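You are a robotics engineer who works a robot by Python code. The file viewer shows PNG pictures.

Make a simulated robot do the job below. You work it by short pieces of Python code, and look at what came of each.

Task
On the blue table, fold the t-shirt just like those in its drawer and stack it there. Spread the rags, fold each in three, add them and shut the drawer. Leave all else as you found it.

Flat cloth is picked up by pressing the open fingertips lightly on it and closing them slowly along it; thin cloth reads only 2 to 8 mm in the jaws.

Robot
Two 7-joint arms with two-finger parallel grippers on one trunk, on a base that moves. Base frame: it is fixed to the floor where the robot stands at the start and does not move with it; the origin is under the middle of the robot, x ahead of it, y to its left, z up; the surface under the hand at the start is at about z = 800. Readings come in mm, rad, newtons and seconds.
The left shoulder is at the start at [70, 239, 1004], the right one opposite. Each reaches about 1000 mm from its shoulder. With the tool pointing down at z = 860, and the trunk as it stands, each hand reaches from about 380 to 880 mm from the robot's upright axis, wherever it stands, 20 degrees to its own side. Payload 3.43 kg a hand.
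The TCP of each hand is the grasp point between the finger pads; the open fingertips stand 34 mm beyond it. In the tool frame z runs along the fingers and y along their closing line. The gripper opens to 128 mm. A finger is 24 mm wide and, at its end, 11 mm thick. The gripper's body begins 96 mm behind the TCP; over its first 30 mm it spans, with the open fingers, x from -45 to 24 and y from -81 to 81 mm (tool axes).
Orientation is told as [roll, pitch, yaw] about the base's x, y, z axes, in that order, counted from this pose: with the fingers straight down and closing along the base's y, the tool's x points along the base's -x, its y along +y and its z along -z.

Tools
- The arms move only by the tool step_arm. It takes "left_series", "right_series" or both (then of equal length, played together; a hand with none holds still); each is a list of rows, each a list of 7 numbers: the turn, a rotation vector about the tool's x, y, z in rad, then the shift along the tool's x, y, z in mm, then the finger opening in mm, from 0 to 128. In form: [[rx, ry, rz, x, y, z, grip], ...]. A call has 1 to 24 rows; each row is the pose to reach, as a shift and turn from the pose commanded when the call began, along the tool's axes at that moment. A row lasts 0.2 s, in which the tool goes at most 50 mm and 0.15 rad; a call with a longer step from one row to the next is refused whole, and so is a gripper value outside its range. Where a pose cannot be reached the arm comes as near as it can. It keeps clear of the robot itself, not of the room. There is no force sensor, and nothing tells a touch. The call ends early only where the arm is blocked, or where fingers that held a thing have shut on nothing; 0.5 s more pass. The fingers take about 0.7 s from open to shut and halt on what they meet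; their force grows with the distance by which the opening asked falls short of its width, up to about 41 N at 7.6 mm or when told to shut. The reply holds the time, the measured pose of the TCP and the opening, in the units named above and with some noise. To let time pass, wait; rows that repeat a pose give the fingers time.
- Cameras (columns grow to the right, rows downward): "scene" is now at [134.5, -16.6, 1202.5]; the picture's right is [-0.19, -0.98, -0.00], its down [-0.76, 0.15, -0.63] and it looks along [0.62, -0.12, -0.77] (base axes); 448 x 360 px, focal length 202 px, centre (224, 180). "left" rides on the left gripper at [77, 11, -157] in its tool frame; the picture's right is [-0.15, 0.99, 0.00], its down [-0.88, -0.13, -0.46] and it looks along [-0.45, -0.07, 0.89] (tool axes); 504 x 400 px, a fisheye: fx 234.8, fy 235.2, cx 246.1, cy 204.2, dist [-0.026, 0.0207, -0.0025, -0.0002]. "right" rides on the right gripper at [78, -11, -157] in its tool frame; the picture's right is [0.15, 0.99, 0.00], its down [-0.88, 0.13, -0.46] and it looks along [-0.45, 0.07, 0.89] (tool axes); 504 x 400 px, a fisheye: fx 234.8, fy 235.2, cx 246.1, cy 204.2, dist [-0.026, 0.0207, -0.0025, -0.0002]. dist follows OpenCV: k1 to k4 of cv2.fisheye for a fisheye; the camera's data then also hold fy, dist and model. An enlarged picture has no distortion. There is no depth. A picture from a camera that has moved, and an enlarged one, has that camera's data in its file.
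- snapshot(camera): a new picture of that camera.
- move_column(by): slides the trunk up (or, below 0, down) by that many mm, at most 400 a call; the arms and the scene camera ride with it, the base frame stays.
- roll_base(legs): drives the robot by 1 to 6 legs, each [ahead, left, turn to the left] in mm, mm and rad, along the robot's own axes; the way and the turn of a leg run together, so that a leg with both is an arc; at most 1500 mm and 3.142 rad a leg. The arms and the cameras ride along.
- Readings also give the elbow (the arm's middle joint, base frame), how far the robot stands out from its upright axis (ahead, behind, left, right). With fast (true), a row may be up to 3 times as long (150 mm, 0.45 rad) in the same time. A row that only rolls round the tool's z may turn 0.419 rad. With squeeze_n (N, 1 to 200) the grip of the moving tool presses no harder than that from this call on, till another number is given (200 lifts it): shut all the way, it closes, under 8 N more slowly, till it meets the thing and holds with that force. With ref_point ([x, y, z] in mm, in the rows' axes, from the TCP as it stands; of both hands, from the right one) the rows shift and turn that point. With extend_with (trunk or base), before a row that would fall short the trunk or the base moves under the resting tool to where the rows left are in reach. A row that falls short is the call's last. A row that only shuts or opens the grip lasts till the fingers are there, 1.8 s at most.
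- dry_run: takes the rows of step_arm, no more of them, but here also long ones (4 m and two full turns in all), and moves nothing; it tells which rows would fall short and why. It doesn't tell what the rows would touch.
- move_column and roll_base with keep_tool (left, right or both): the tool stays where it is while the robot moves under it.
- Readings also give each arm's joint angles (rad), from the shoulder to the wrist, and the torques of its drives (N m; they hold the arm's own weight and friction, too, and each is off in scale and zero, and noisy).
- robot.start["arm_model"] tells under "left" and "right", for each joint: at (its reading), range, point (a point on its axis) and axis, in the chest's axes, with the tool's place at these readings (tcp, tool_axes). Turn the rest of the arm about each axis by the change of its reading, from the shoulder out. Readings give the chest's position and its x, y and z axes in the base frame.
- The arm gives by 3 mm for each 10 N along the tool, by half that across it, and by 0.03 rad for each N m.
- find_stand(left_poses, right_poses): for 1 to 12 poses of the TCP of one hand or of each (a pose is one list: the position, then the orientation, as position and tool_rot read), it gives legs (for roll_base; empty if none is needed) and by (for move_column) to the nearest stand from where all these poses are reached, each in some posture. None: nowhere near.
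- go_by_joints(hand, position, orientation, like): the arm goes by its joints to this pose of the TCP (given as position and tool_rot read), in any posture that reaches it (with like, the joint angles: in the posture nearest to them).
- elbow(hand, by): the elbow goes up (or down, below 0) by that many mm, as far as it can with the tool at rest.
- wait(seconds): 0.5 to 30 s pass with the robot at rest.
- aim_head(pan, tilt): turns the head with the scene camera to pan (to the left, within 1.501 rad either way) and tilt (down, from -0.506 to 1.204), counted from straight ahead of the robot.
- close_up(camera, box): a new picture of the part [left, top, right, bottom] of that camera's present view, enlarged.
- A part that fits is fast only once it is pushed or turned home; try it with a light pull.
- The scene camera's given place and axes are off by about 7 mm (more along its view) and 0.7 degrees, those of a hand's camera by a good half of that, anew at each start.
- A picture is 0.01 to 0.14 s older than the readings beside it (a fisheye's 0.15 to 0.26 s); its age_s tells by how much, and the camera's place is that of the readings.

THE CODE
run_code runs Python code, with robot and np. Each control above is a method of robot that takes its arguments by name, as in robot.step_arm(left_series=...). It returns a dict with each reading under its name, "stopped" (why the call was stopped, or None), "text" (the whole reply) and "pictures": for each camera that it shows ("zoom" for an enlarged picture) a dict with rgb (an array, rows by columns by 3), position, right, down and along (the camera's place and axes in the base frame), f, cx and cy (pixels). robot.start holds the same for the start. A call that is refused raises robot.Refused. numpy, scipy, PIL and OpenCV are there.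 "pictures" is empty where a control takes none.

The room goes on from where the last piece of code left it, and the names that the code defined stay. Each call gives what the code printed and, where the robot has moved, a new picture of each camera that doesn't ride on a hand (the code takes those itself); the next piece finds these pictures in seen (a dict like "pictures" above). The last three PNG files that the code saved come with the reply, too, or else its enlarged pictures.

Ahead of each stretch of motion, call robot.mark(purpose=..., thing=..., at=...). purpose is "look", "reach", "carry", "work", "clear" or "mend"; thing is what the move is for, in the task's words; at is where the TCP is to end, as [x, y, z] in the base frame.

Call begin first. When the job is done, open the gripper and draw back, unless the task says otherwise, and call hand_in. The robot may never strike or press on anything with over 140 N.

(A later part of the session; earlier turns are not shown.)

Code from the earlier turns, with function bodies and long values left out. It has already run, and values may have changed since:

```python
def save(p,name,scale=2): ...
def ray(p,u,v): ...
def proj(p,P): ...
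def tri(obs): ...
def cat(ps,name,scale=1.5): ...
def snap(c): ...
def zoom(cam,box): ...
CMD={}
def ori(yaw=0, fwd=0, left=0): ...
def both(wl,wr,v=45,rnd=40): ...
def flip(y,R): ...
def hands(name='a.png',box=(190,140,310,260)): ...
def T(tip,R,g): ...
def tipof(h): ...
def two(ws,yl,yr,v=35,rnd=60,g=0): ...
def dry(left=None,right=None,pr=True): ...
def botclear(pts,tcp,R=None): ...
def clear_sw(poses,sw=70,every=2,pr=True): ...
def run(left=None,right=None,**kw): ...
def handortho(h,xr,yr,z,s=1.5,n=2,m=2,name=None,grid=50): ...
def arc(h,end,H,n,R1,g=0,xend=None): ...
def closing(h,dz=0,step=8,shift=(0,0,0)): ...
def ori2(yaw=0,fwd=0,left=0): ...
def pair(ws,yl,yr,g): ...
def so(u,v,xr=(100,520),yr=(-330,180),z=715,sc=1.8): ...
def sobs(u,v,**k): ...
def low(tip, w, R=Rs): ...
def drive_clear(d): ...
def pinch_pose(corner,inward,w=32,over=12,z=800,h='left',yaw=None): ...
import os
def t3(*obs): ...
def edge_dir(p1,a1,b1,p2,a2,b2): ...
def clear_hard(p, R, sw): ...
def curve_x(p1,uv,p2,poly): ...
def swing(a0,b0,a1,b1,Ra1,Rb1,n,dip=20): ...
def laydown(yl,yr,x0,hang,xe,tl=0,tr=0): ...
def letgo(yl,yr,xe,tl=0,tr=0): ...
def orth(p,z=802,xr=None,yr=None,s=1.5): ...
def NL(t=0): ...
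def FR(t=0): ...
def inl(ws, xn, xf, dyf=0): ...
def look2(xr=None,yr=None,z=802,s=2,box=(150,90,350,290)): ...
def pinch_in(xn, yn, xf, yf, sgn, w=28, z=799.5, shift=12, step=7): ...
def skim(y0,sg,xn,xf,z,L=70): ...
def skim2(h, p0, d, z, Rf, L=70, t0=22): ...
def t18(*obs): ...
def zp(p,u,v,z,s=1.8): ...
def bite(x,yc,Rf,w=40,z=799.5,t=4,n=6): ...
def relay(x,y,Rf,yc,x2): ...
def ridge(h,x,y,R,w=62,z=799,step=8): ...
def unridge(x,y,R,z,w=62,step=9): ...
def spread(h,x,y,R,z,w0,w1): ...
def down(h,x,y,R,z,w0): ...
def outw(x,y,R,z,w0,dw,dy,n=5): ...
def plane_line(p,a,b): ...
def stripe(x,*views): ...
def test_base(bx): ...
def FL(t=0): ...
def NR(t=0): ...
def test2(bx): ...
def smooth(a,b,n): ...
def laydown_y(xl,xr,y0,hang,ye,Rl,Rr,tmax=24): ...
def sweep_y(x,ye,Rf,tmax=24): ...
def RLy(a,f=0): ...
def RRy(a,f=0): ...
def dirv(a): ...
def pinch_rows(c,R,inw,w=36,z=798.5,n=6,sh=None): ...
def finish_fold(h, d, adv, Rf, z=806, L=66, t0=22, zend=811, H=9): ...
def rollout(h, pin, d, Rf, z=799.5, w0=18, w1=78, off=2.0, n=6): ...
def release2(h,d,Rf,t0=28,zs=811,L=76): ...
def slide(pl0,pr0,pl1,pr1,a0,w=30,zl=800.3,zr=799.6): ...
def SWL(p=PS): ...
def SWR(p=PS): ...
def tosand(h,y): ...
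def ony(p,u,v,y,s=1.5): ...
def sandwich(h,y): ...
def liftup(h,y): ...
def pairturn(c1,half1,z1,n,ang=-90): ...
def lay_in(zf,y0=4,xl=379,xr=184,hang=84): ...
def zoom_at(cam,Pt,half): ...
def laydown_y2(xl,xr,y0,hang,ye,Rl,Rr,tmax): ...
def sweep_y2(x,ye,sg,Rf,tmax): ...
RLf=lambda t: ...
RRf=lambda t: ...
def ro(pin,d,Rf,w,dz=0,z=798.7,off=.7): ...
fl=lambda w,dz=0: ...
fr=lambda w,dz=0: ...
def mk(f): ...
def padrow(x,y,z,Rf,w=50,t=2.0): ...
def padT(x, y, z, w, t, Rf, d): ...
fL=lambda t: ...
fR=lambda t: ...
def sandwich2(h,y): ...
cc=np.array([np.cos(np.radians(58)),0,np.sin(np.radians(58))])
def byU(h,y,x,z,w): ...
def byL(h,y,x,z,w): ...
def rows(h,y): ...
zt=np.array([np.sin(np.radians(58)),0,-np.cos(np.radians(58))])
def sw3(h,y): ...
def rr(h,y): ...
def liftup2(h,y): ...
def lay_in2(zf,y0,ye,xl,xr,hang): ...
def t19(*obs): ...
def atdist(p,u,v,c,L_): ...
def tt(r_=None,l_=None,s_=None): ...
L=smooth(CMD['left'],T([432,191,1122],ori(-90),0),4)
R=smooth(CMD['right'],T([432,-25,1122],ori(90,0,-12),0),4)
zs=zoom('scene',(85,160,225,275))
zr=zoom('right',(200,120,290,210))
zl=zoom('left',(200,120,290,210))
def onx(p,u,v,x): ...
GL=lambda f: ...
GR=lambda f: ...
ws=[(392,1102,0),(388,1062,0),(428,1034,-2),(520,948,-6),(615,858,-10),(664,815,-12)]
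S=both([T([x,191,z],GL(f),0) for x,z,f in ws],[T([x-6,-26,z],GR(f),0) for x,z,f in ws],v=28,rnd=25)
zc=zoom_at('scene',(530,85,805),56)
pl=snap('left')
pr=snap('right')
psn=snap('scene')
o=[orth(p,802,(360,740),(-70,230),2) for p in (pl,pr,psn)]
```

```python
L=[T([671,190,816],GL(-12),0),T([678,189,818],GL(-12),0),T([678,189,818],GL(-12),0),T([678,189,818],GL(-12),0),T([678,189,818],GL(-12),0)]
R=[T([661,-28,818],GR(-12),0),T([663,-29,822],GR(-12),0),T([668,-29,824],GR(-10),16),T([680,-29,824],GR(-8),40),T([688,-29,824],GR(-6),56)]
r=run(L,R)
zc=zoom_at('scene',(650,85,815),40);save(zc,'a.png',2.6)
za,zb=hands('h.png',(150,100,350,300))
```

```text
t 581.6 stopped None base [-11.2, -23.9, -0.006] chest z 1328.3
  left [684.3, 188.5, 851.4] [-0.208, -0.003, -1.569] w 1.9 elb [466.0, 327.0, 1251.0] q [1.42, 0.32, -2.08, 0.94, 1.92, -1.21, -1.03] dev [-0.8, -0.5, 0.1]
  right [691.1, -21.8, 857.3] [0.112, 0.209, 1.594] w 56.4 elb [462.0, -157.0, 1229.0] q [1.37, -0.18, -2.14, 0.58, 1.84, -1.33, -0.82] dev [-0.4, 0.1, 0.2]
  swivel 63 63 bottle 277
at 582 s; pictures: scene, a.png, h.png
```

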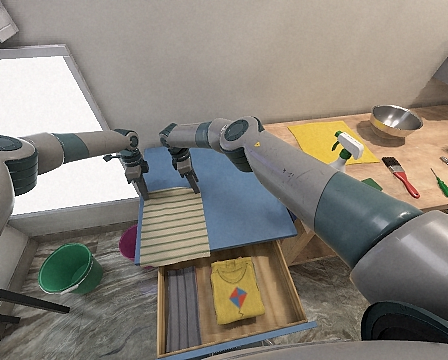

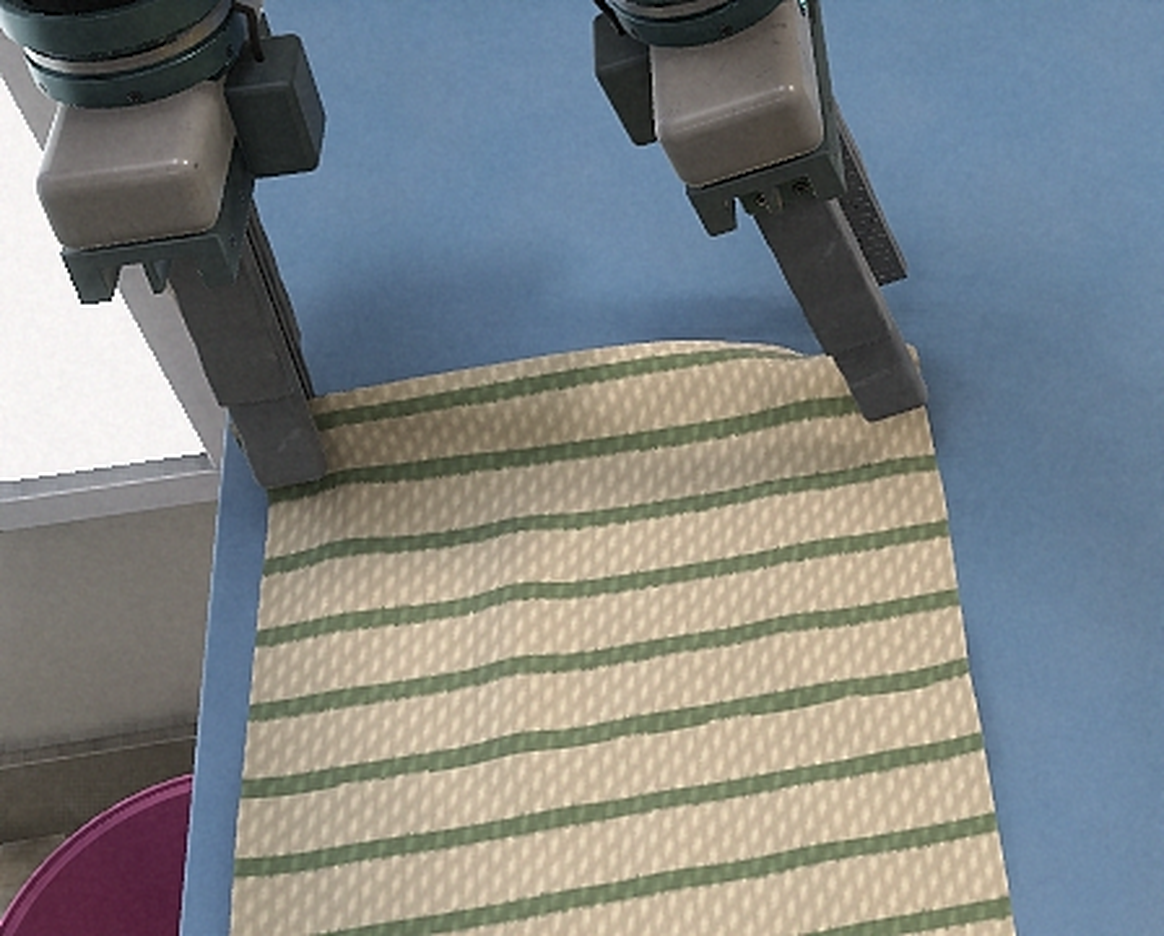

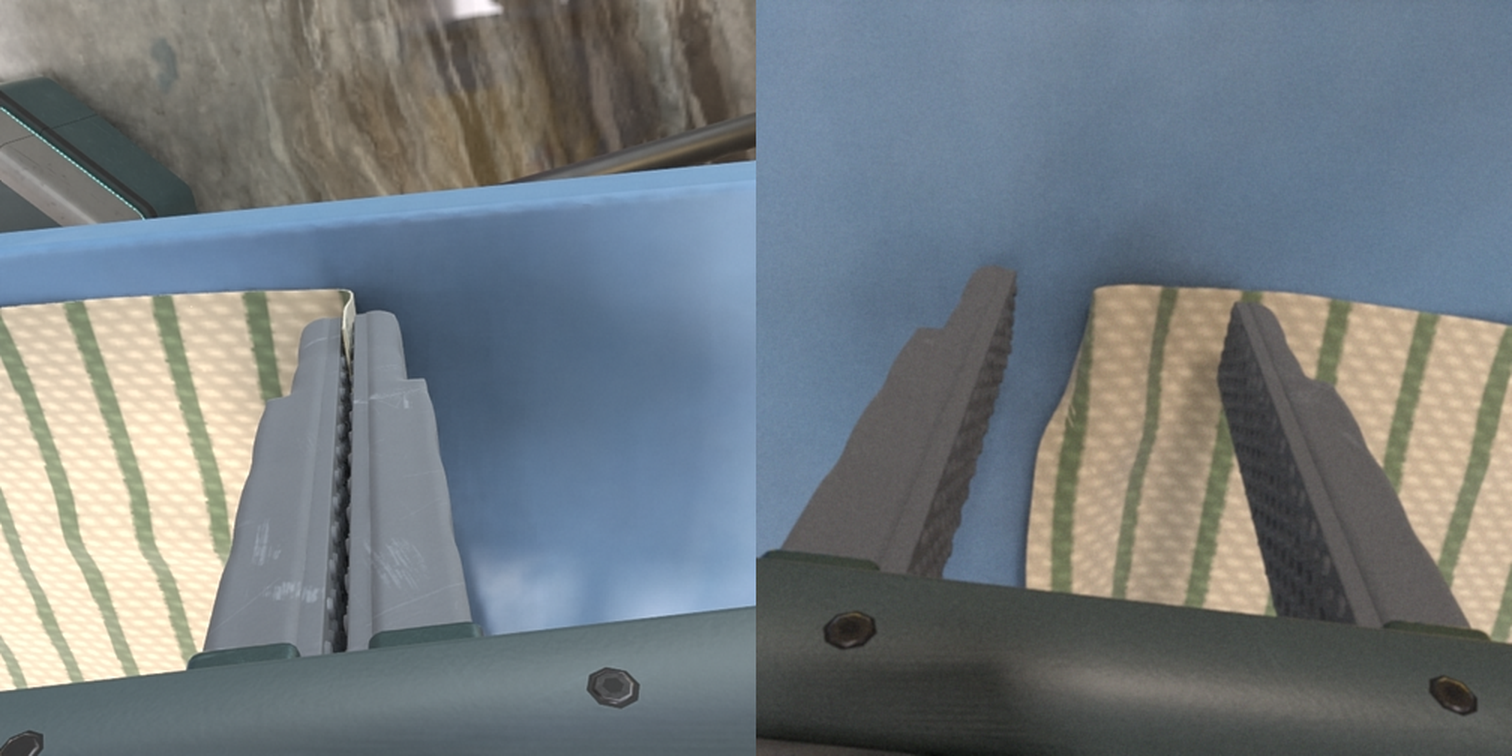

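```python
robot.mark(purpose='clear',thing='green-striped rag',at=[690,186,890])
L=[T([686,189,818],GL(-10),18),T([698,189,818],GL(-8),40),T([714,189,820],GL(-5),50),T([716,188,836],GL(-2),52),T([696,186,856],GL(2),54)]
R=[CMD['right']]*2+[T([690,-28,832],ori2(90,-4,-10),56),T([688,-25,846],ori2(90,-1,-7),56),T([676,-22,858],ori2(90,2,-4),56)]
r=run(L,R)
zc=zoom_at('scene',(540,85,805),56);save(zc,'a.png',2.6)
pl=snap('left');pr=snap('right');psn=snap('scene')
o=[orth(p,802,(360,760),(-70,230),2) for p in (pl,pr,psn)];os.remove('_o.png');cat(o,'o.png',1)
```

```text
t 583.9 stopped None base [-11.2, -23.9, -0.006] chest z 1329.9
  left [693.6, 186.1, 890.5] [0.037, -0.005, -1.567] w 53.9 elb [459.0, 372.0, 1307.0] q [1.56, 0.43, -2.16, 1.29, 1.71, -0.97, -0.74] dev [-1.2, 0.1, 0.5]
  right [673.5, -20.3, 892.3] [-0.035, 0.07, 1.569] w 56.4 elb [485.0, -244.0, 1295.0] q [1.53, 0.03, -2.14, 1.13, 1.72, -1.08, -0.48] dev [-1.3, -0.7, 0.4]
  swivel 61 61 bottle 221
at 584 s; pictures: scene, a.png, o.png
```

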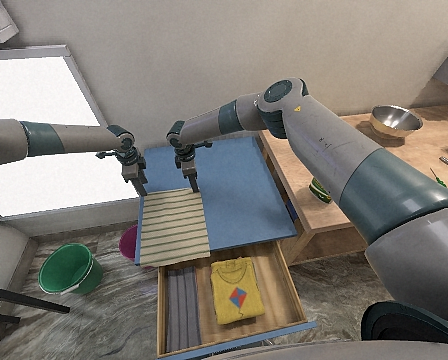

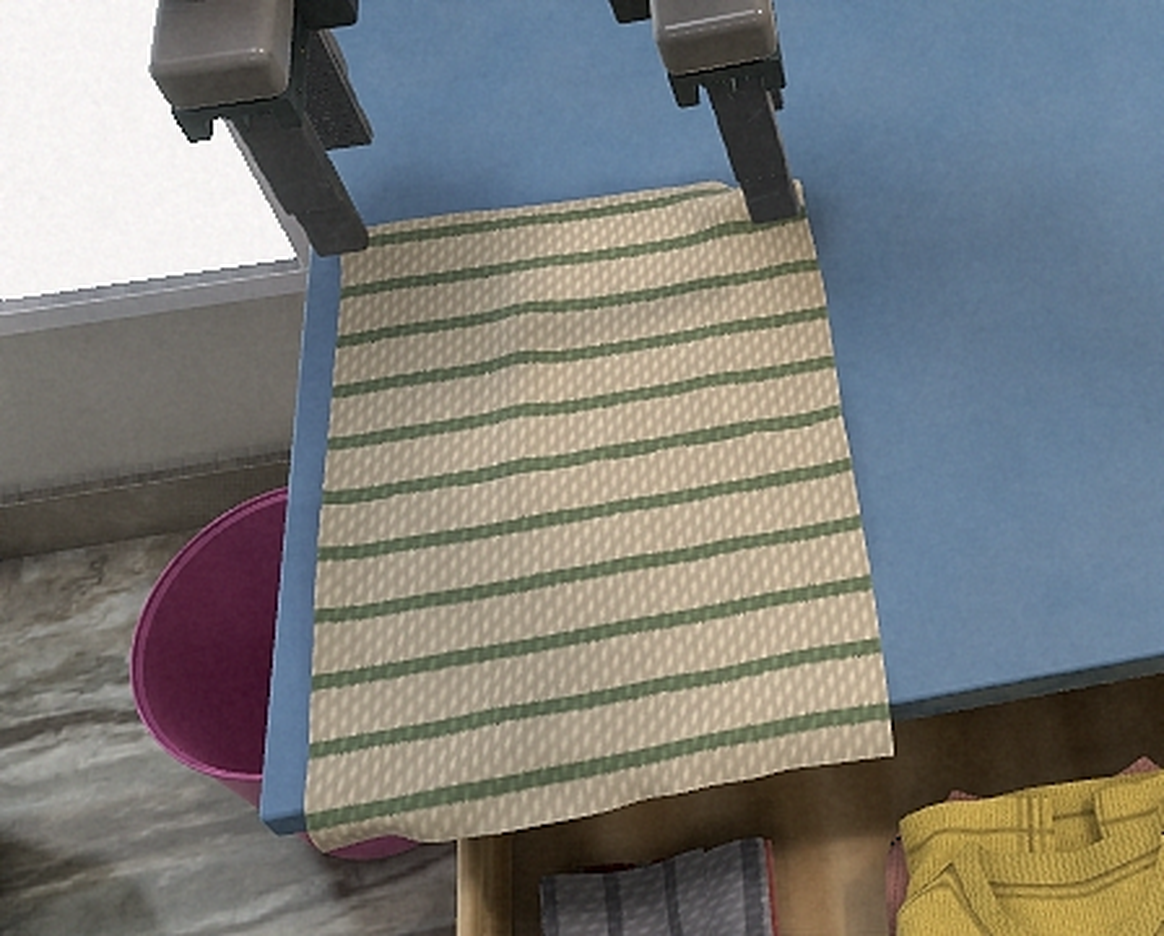

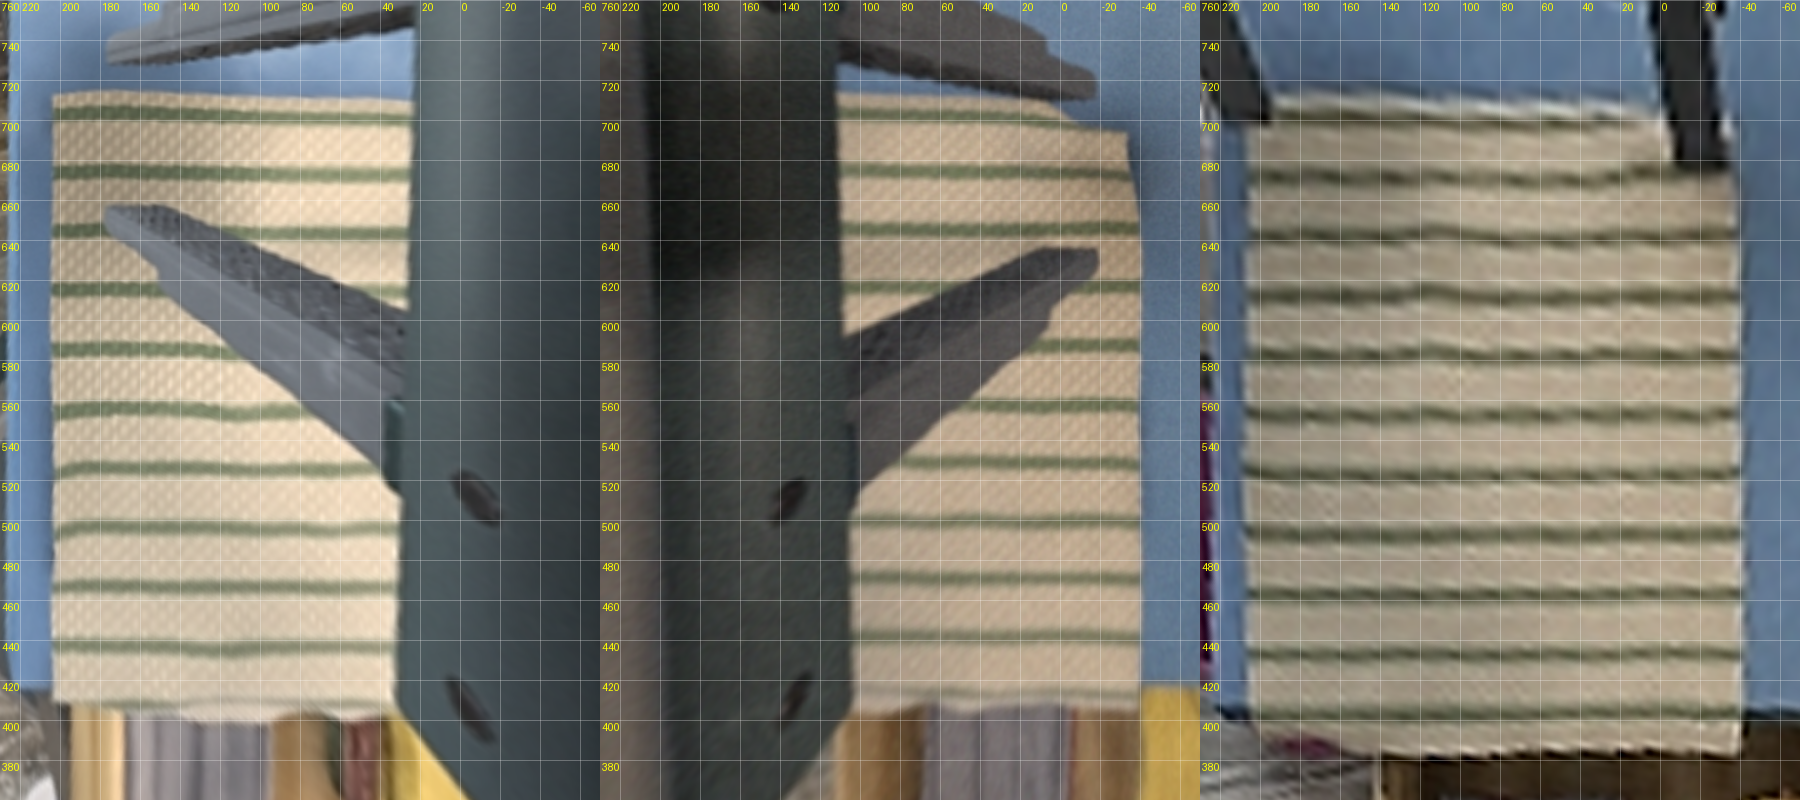

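```python
robot.mark(purpose='reach',thing='green-striped rag (near edge)',at=[394,176,810])
def toedge(h,y):
    f=SWL if h=='left' else SWR
    return [T([520,y,872],f(12),56),T([405,y,860],f(36),58),T([368,y,826],f(54),58),byL(h,y,364,772,58)]
S=both(toedge('left',176),toedge('right',-14),v=46,rnd=30)
for h,y in(('left',176),('right',-14)): S[h]+=[byL(h,y,386,767,58),byL(h,y,407.5,767,58)]
print(len(S['left']))
for sw in(60,80,100,115): clear_sw(S['right'],sw,2)
r=run(**S)
za2=zoom_at('left',(400,200,795),30);zb2=zoom_at('right',(400,-36,795),30);cat([za2,zb2],'h.png',1.8)
zc=zoom_at('scene',(430,85,805),48);save(zc,'a.png',2.5)
```

```text
12
bottle clearance at swivel 60 [213, 206, 204, 228, 215, 175, 175]
bottle clearance at swivel 80 [155, 127, 116, 142, 188, 164, 146]
bottle clearance at swivel 100 [130, 91, 80, 95, 120, 116, 107]
bottle clearance at swivel 115 [138, 98, 86, 100, 120, 131, 131]
t 587.7 stopped None base [-11.2, -23.9, -0.006] chest z 1328.5
  left [393.7, 178.4, 808.8] [1.014, -0.049, -1.642] w 57.0 elb [263.0, 498.0, 1074.0] q [0.73, 0.77, -2.09, 2.19, -0.65, -1.53, 0.43] dev [-0.4, -0.6, -0.7]
  right [394.6, -22.6, 809.0] [-1.025, -0.117, 1.768] w 56.4 elb [395.0, -314.0, 1070.0] q [0.97, 0.18, -2.38, 2.05, -0.33, -1.78, 0.69] dev [-0.2, -1.0, -0.1]
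  swivel 78 88 bottle 123
at 588 s; pictures: scene, h.png, a.png
```

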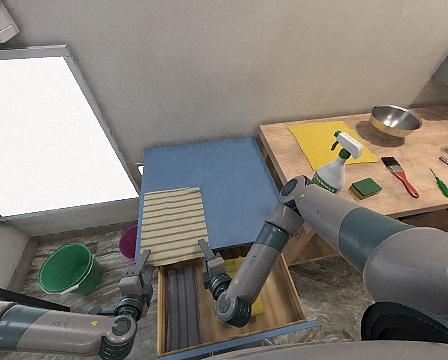

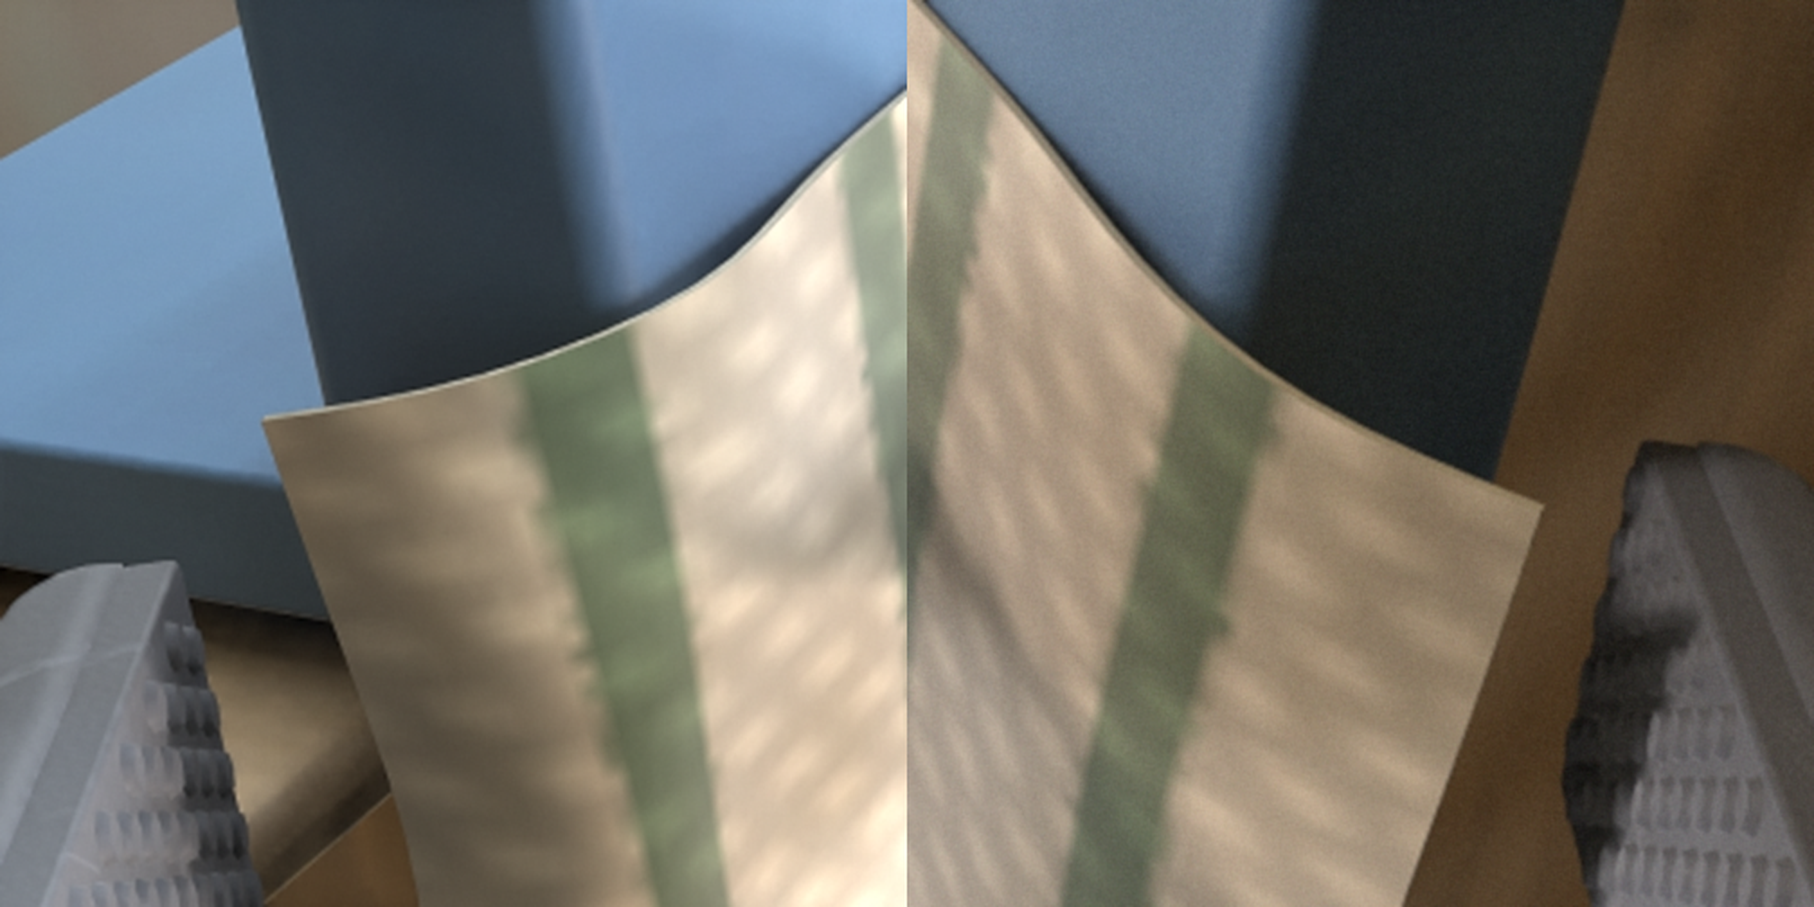

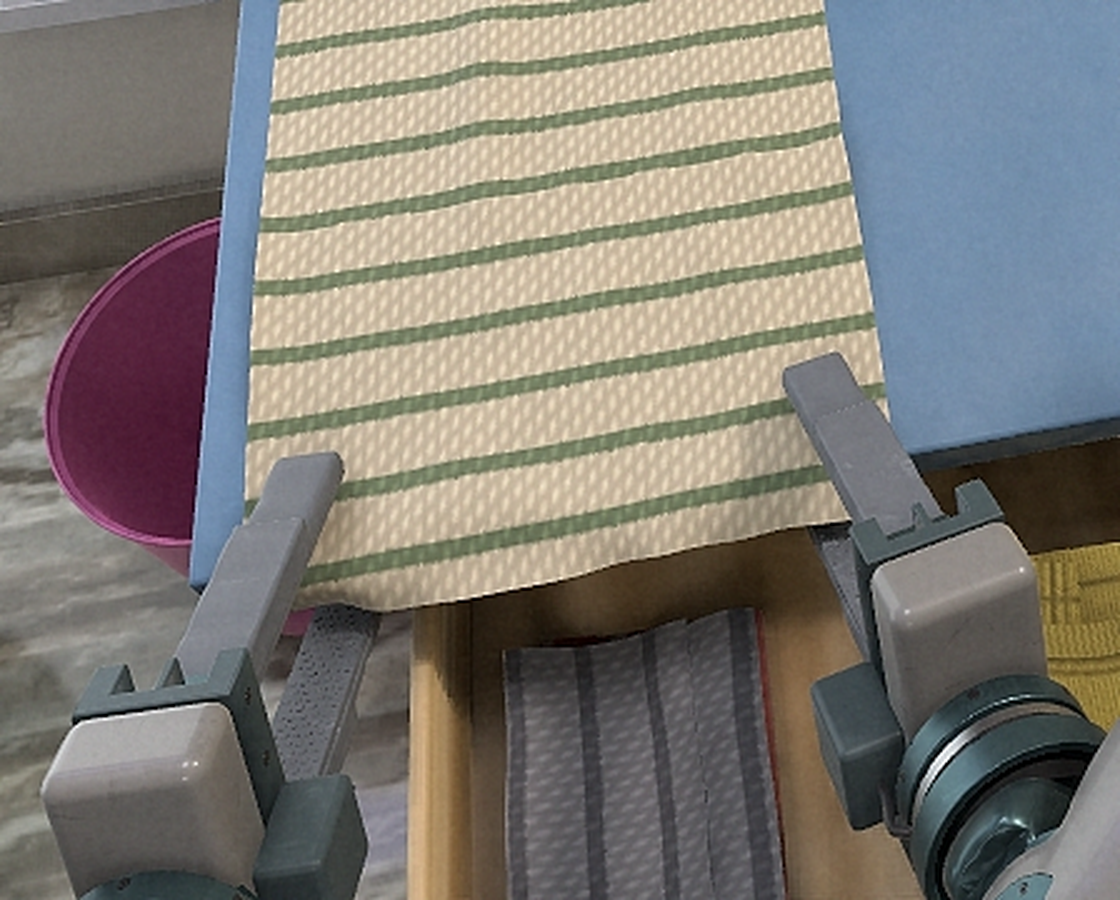

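```python
for nm,p,y,pts in(('L',za2,204,dict(hinge=(700,285),stripe=(580,345),rim=(264,418))),('R',zb2,-40,dict(hinge=(1130-907,245),stripe=(1235-907,350),rim=(1543-907,507)))):
    for k,(u,v) in pts.items():
        q=ony(p,u,v,y,1.8);e=q-np.array([407,y,767]);print(nm,k,q,'depth',round(-e@zt,1),'above pad',round(e@cc,1))
print(tri([(za2,365/1.8,715/1.8),(zc,310/2.5,603/2.5)]))
```

```text
L hinge [417.  204.  799.8] depth 8.9 above pad 33.1
L stripe [408.6 204.  797.4] depth 14.8 above pad 26.6
L rim [396.6 204.  785.2] depth 18.5 above pad 9.9
R hinge [417.2 -40.  799.2] depth 8.4 above pad 32.7
R stripe [406.4 -40.  799.1] depth 17.5 above pad 26.9
R rim [389.3 -40.  791.4] depth 27.9 above pad 11.3
(array([398.5, 184.7, 785.5]), [0.2, 0.2])
at 588 s; pictures: none, as the robot has not moved
```

```python
robot.mark(purpose='reach',thing='green-striped rag (near edge)',at=[371,179,825])
L=[byL('left',176,*p) for p in [(407,776,48),(401.5,784,38),(399,791,28),(399,799,16),(399,807,0),(399,807,0)]]
R=[byL('right',-14,*p) for p in [(407,777,48),(404.5,785,38),(403,792,28),(403,800,16),(403,807,0),(403,807,0)]]
r=run(L,R)
za2=zoom_at('left',(398,198,810),28);zb2=zoom_at('right',(398,-34,810),28);cat([za2,zb2],'h.png',1.8)
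o=orth(snap('scene'),802,(360,760),(-70,230),2);os.remove('_o.png');save(o,'o.png',1)
```

```text
t 589.5 stopped None base [-11.2, -23.9, -0.006] chest z 1328.5
  left [370.3, 178.5, 824.1] [1.018, -0.049, -1.642] w 1.9 elb [254.0, 502.0, 1072.0] q [0.7, 0.78, -2.11, 2.26, -0.7, -1.59, 0.4] dev [0.0, -0.5, -0.8]
  right [374.9, -22.4, 824.0] [-1.023, -0.122, 1.765] w 1.9 elb [365.0, -342.0, 1040.0] q [0.87, 0.25, -2.25, 2.11, -0.42, -1.8, 0.52] dev [-0.0, -0.8, -0.6]
  swivel 79 101 bottle 113
at 590 s; pictures: scene, h.png, o.png
```

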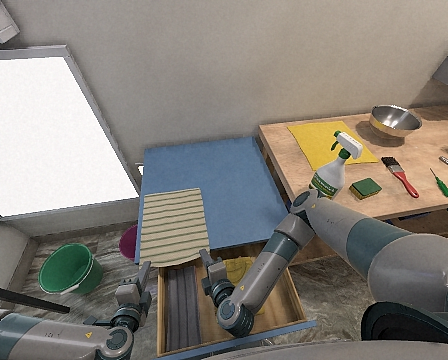

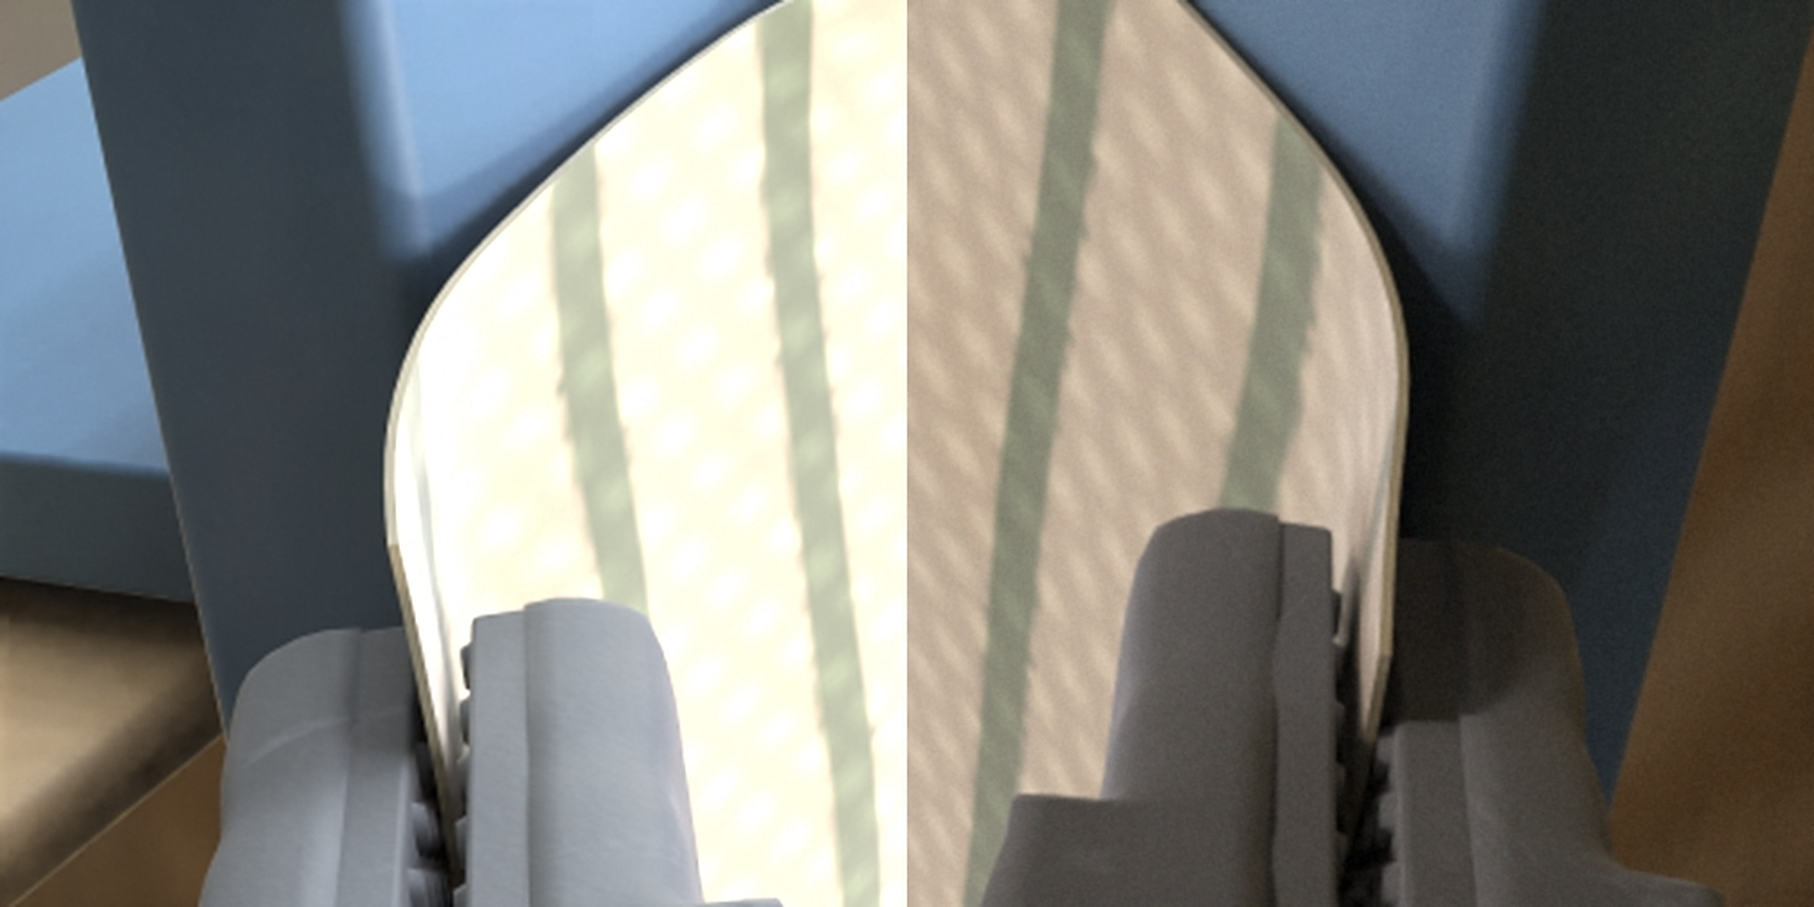

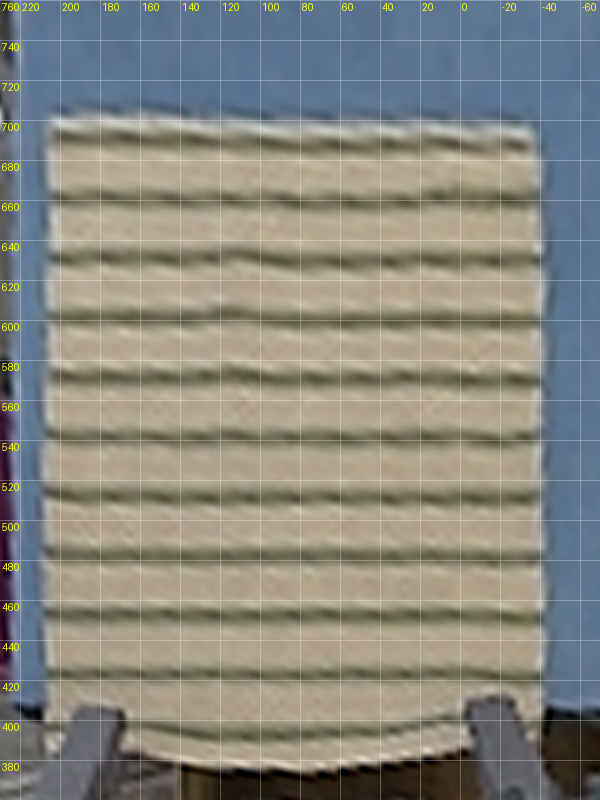

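```python
robot.mark(purpose='work',thing='green-striped rag (fold the near third over)',at=[570,176,847])
L=arc('left',(556,176,815),62,12,RLy(0,-25));R=arc('right',(552,-14,815),62,12,RRy(0,-25))
for sw in(80,100,115): clear_sw(R,sw,2)
r=run(L,R)
za2=zoom_at('left',(510,200,808),42);zb2=zoom_at('right',(510,-36,808),42);cat([za2,zb2],'h.png',1.8)
pl=snap('left');pr=snap('right');psn=snap('scene')
o=[orth(p,802,(440,730),(-70,230),2) for p in (pl,pr,psn)];os.remove('_o.png');cat(o,'o.png',1)
```

```text
bottle clearance at swivel 80 [151, 120, 109, 116, 128, 156, 184]
bottle clearance at swivel 100 [100, 85, 73, 74, 97, 142, 178]
bottle clearance at swivel 115 [118, 98, 84, 86, 104, 144, 177]
t 592.8 stopped None base [-11.3, -23.9, -0.006] chest z 1328.7
  left [570.1, 175.7, 846.1] [-0.431, -0.005, -1.571] w 1.9 elb [435.0, 382.0, 1204.0] q [1.27, 0.46, -1.78, 1.24, 1.73, -1.46, -0.82] dev [-0.3, -0.3, 0.3]
  right [565.7, -14.6, 846.0] [0.435, -0.003, 1.569] w 1.9 elb [449.0, -265.0, 1154.0] q [1.15, 0.09, -1.56, 1.01, 1.57, -1.58, -0.65] dev [-0.7, -0.6, 0.2]
  swivel 81 100 bottle 170
at 593 s; pictures: scene, h.png, o.png
```

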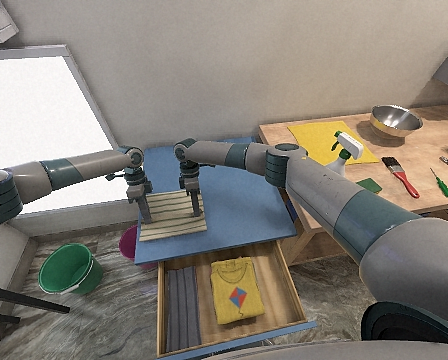

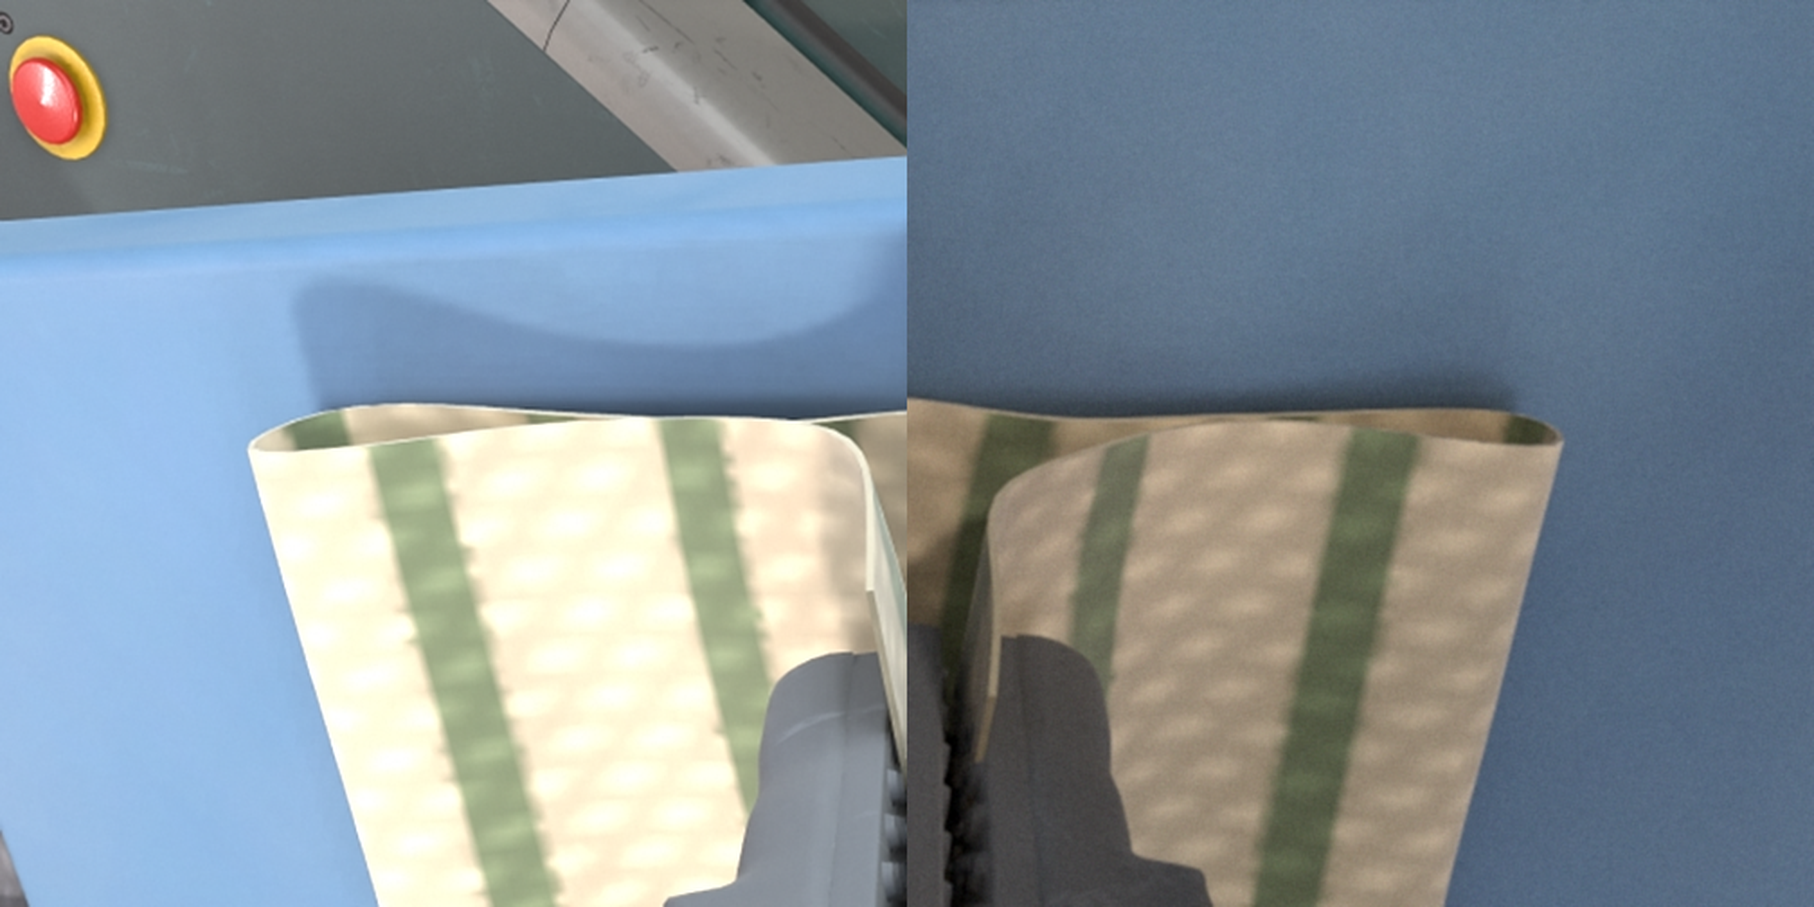

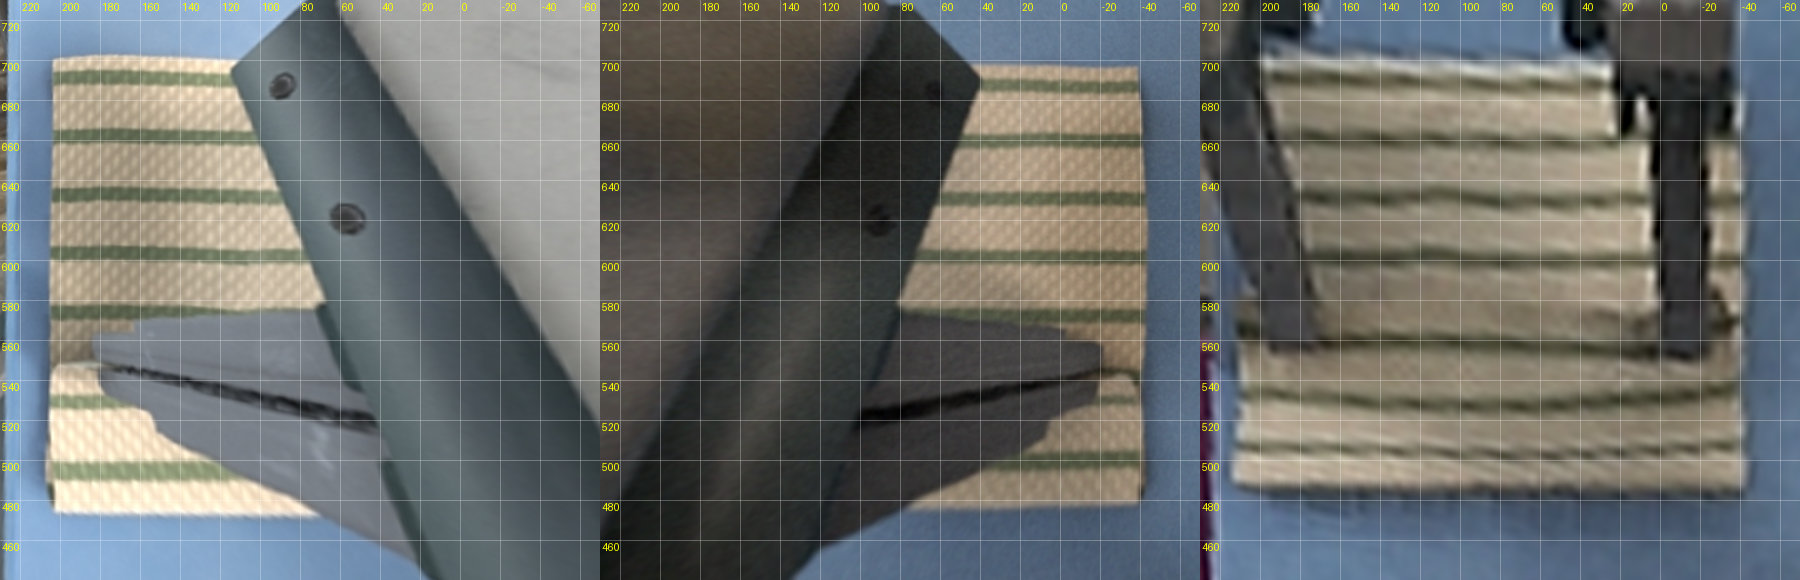

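```python
dP=np.array([1.,0,0])
def relrows(x0,y,Rf): return [padT(x0+u,y,z,w,-t,lambda t_:Rf(0,t_),dP) if False else T([x0+u,y,z],Rf(0,-t),w) for u,z,t,w in [(5,817,20,14),(15,818,13,26),(30,817,6,30),(40,818,2,30),(34,832,0,34)]]
L=relrows(556,176,RLy)+[T([562,176,836],RLy(0),36),T([538,176,830],RLy(0),36)]
R=relrows(552,-14,RRy)+[T([560,-14,836],RRy(0),36),T([538,-14,830],RRy(0),36)]
r=run(L,R)
za,zb=look2((440,730),(-70,230),803,2,box=(130,100,360,300))
zc=zoom_at('scene',(570,85,805),46);save(zc,'a.png',2.5)
```

```text
t 594.9 stopped None base [-11.2, -23.9, -0.006] chest z 1328.9
  left [537.7, 175.9, 863.3] [0.002, 0.0, -1.571] w 36.9 elb [401.0, 458.0, 1233.0] q [1.32, 0.66, -1.86, 1.81, 1.25, -1.2, -0.33] dev [-0.3, -0.1, -0.7]
  right [537.8, -14.4, 863.7] [-0.002, 0.003, 1.567] w 36.9 elb [451.0, -335.0, 1173.0] q [1.2, 0.25, -1.68, 1.61, 1.19, -1.4, -0.16] dev [-0.2, -0.4, -0.3]
  swivel 79 95 bottle 109
at 595 s; pictures: scene, h.png, o.png, a.png
```

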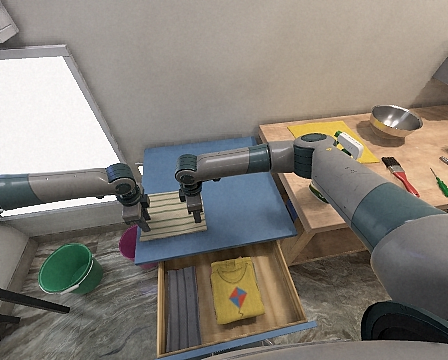

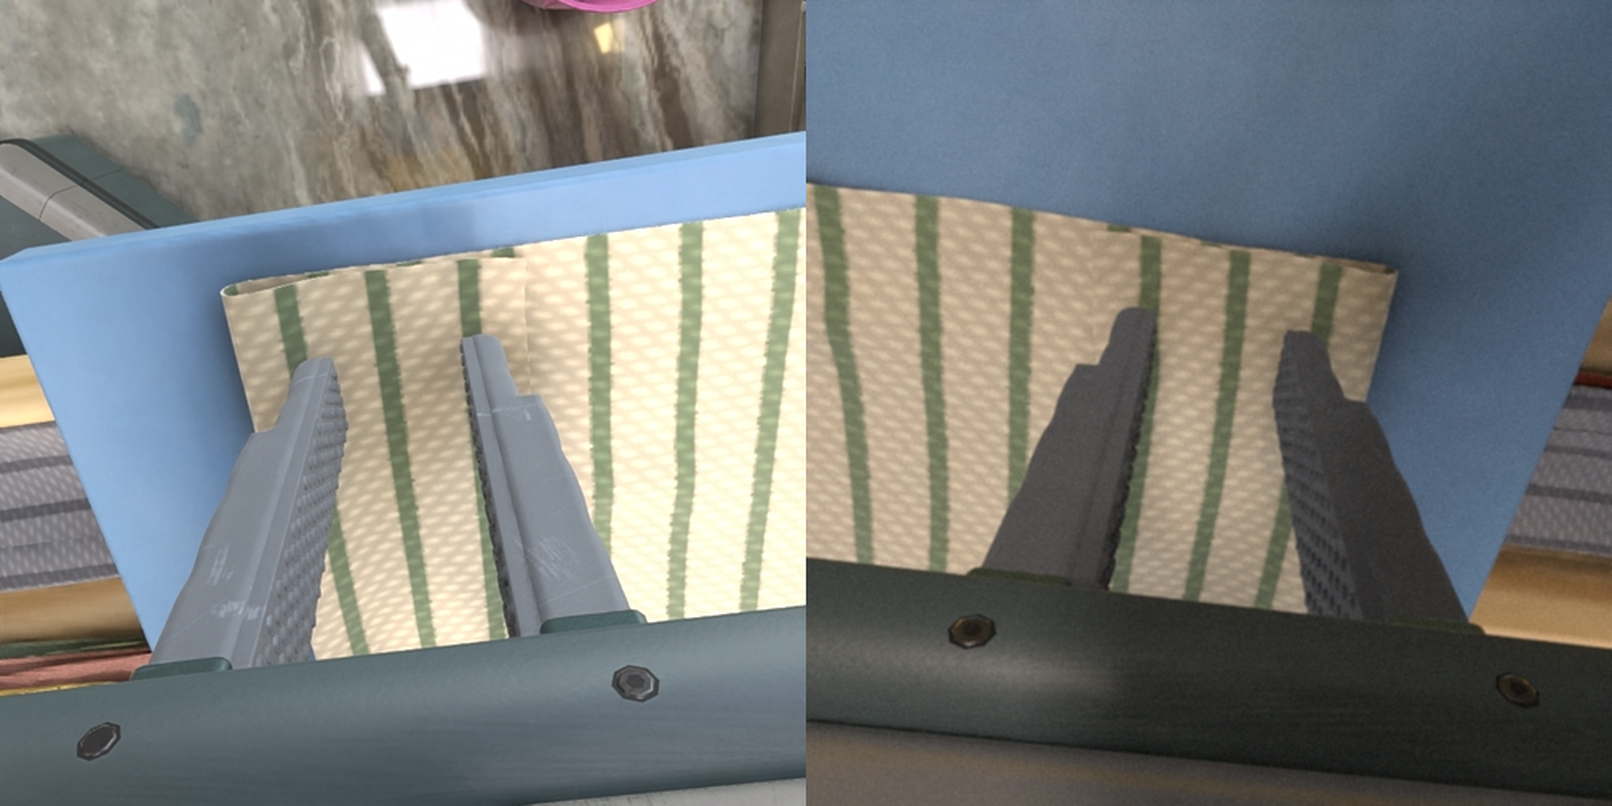

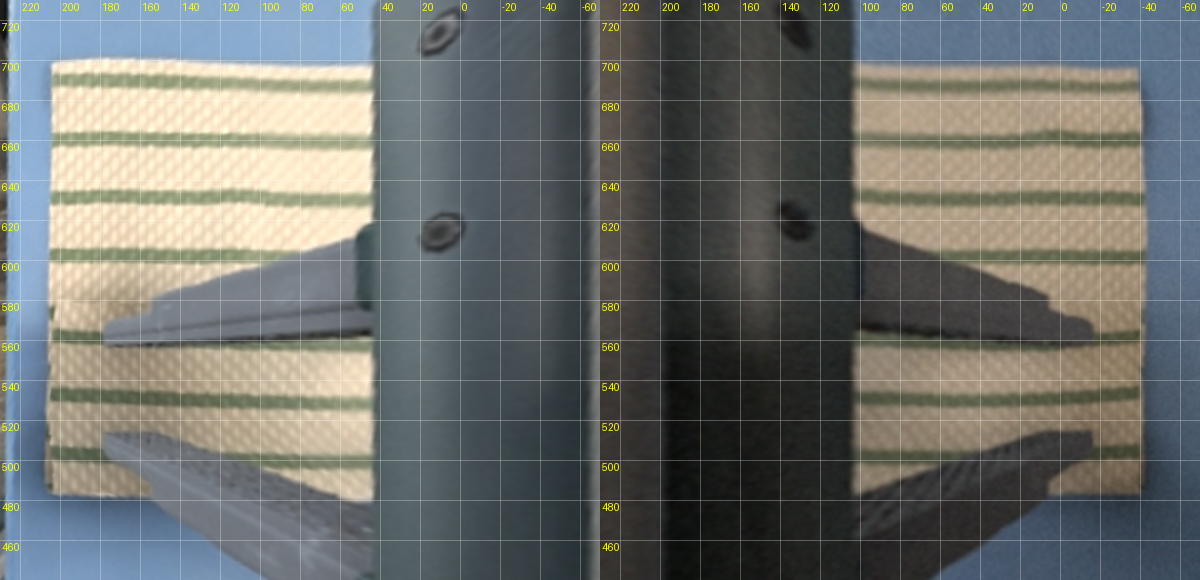

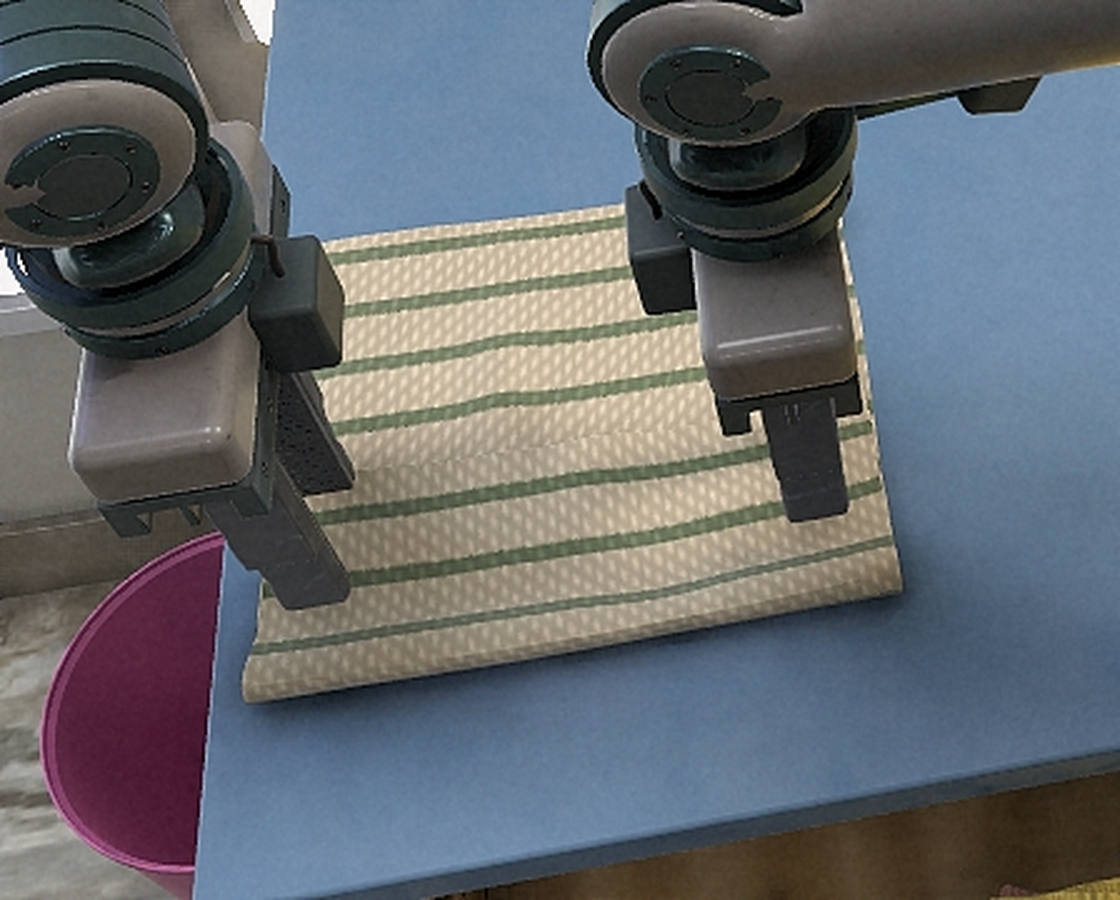

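```python
robot.mark(purpose='work',thing='green-striped rag (slide its fold to the table edge)',at=[441,176,834])
dl,dr=slide((537,176),(537,-14),(441,176),(441,-14),0,zl=799.6,zr=798.9)
r=run(dl,dr)
za2=zoom_at('left',(402,204,798),26);zb2=zoom_at('right',(402,-40,798),26);cat([za2,zb2],'h.png',1.8)
pl=snap('left');pr=snap('right');psn=snap('scene')
o=[orth(p,803,(360,630),(-70,230),2) for p in (pl,pr,psn)];os.remove('_o.png');cat(o,'o.png',1)
```

```text
t 596.8 stopped None base [-11.2, -23.9, -0.006] chest z 1329.8
  left [443.6, 175.0, 836.5] [0.005, -0.002, -1.571] w 29.4 elb [377.0, 479.0, 1208.0] q [1.24, 0.72, -1.92, 2.05, 1.05, -1.21, -0.11] dev [2.6, -1.0, 2.9]
  right [442.1, -13.9, 835.5] [-0.003, 0.002, 1.567] w 29.8 elb [432.0, -346.0, 1138.0] q [1.11, 0.28, -1.74, 1.84, 1.05, -1.43, 0.07] dev [1.1, 0.1, 2.6]
  swivel 79 97 bottle 101
at 597 s; pictures: scene, h.png, o.png
```

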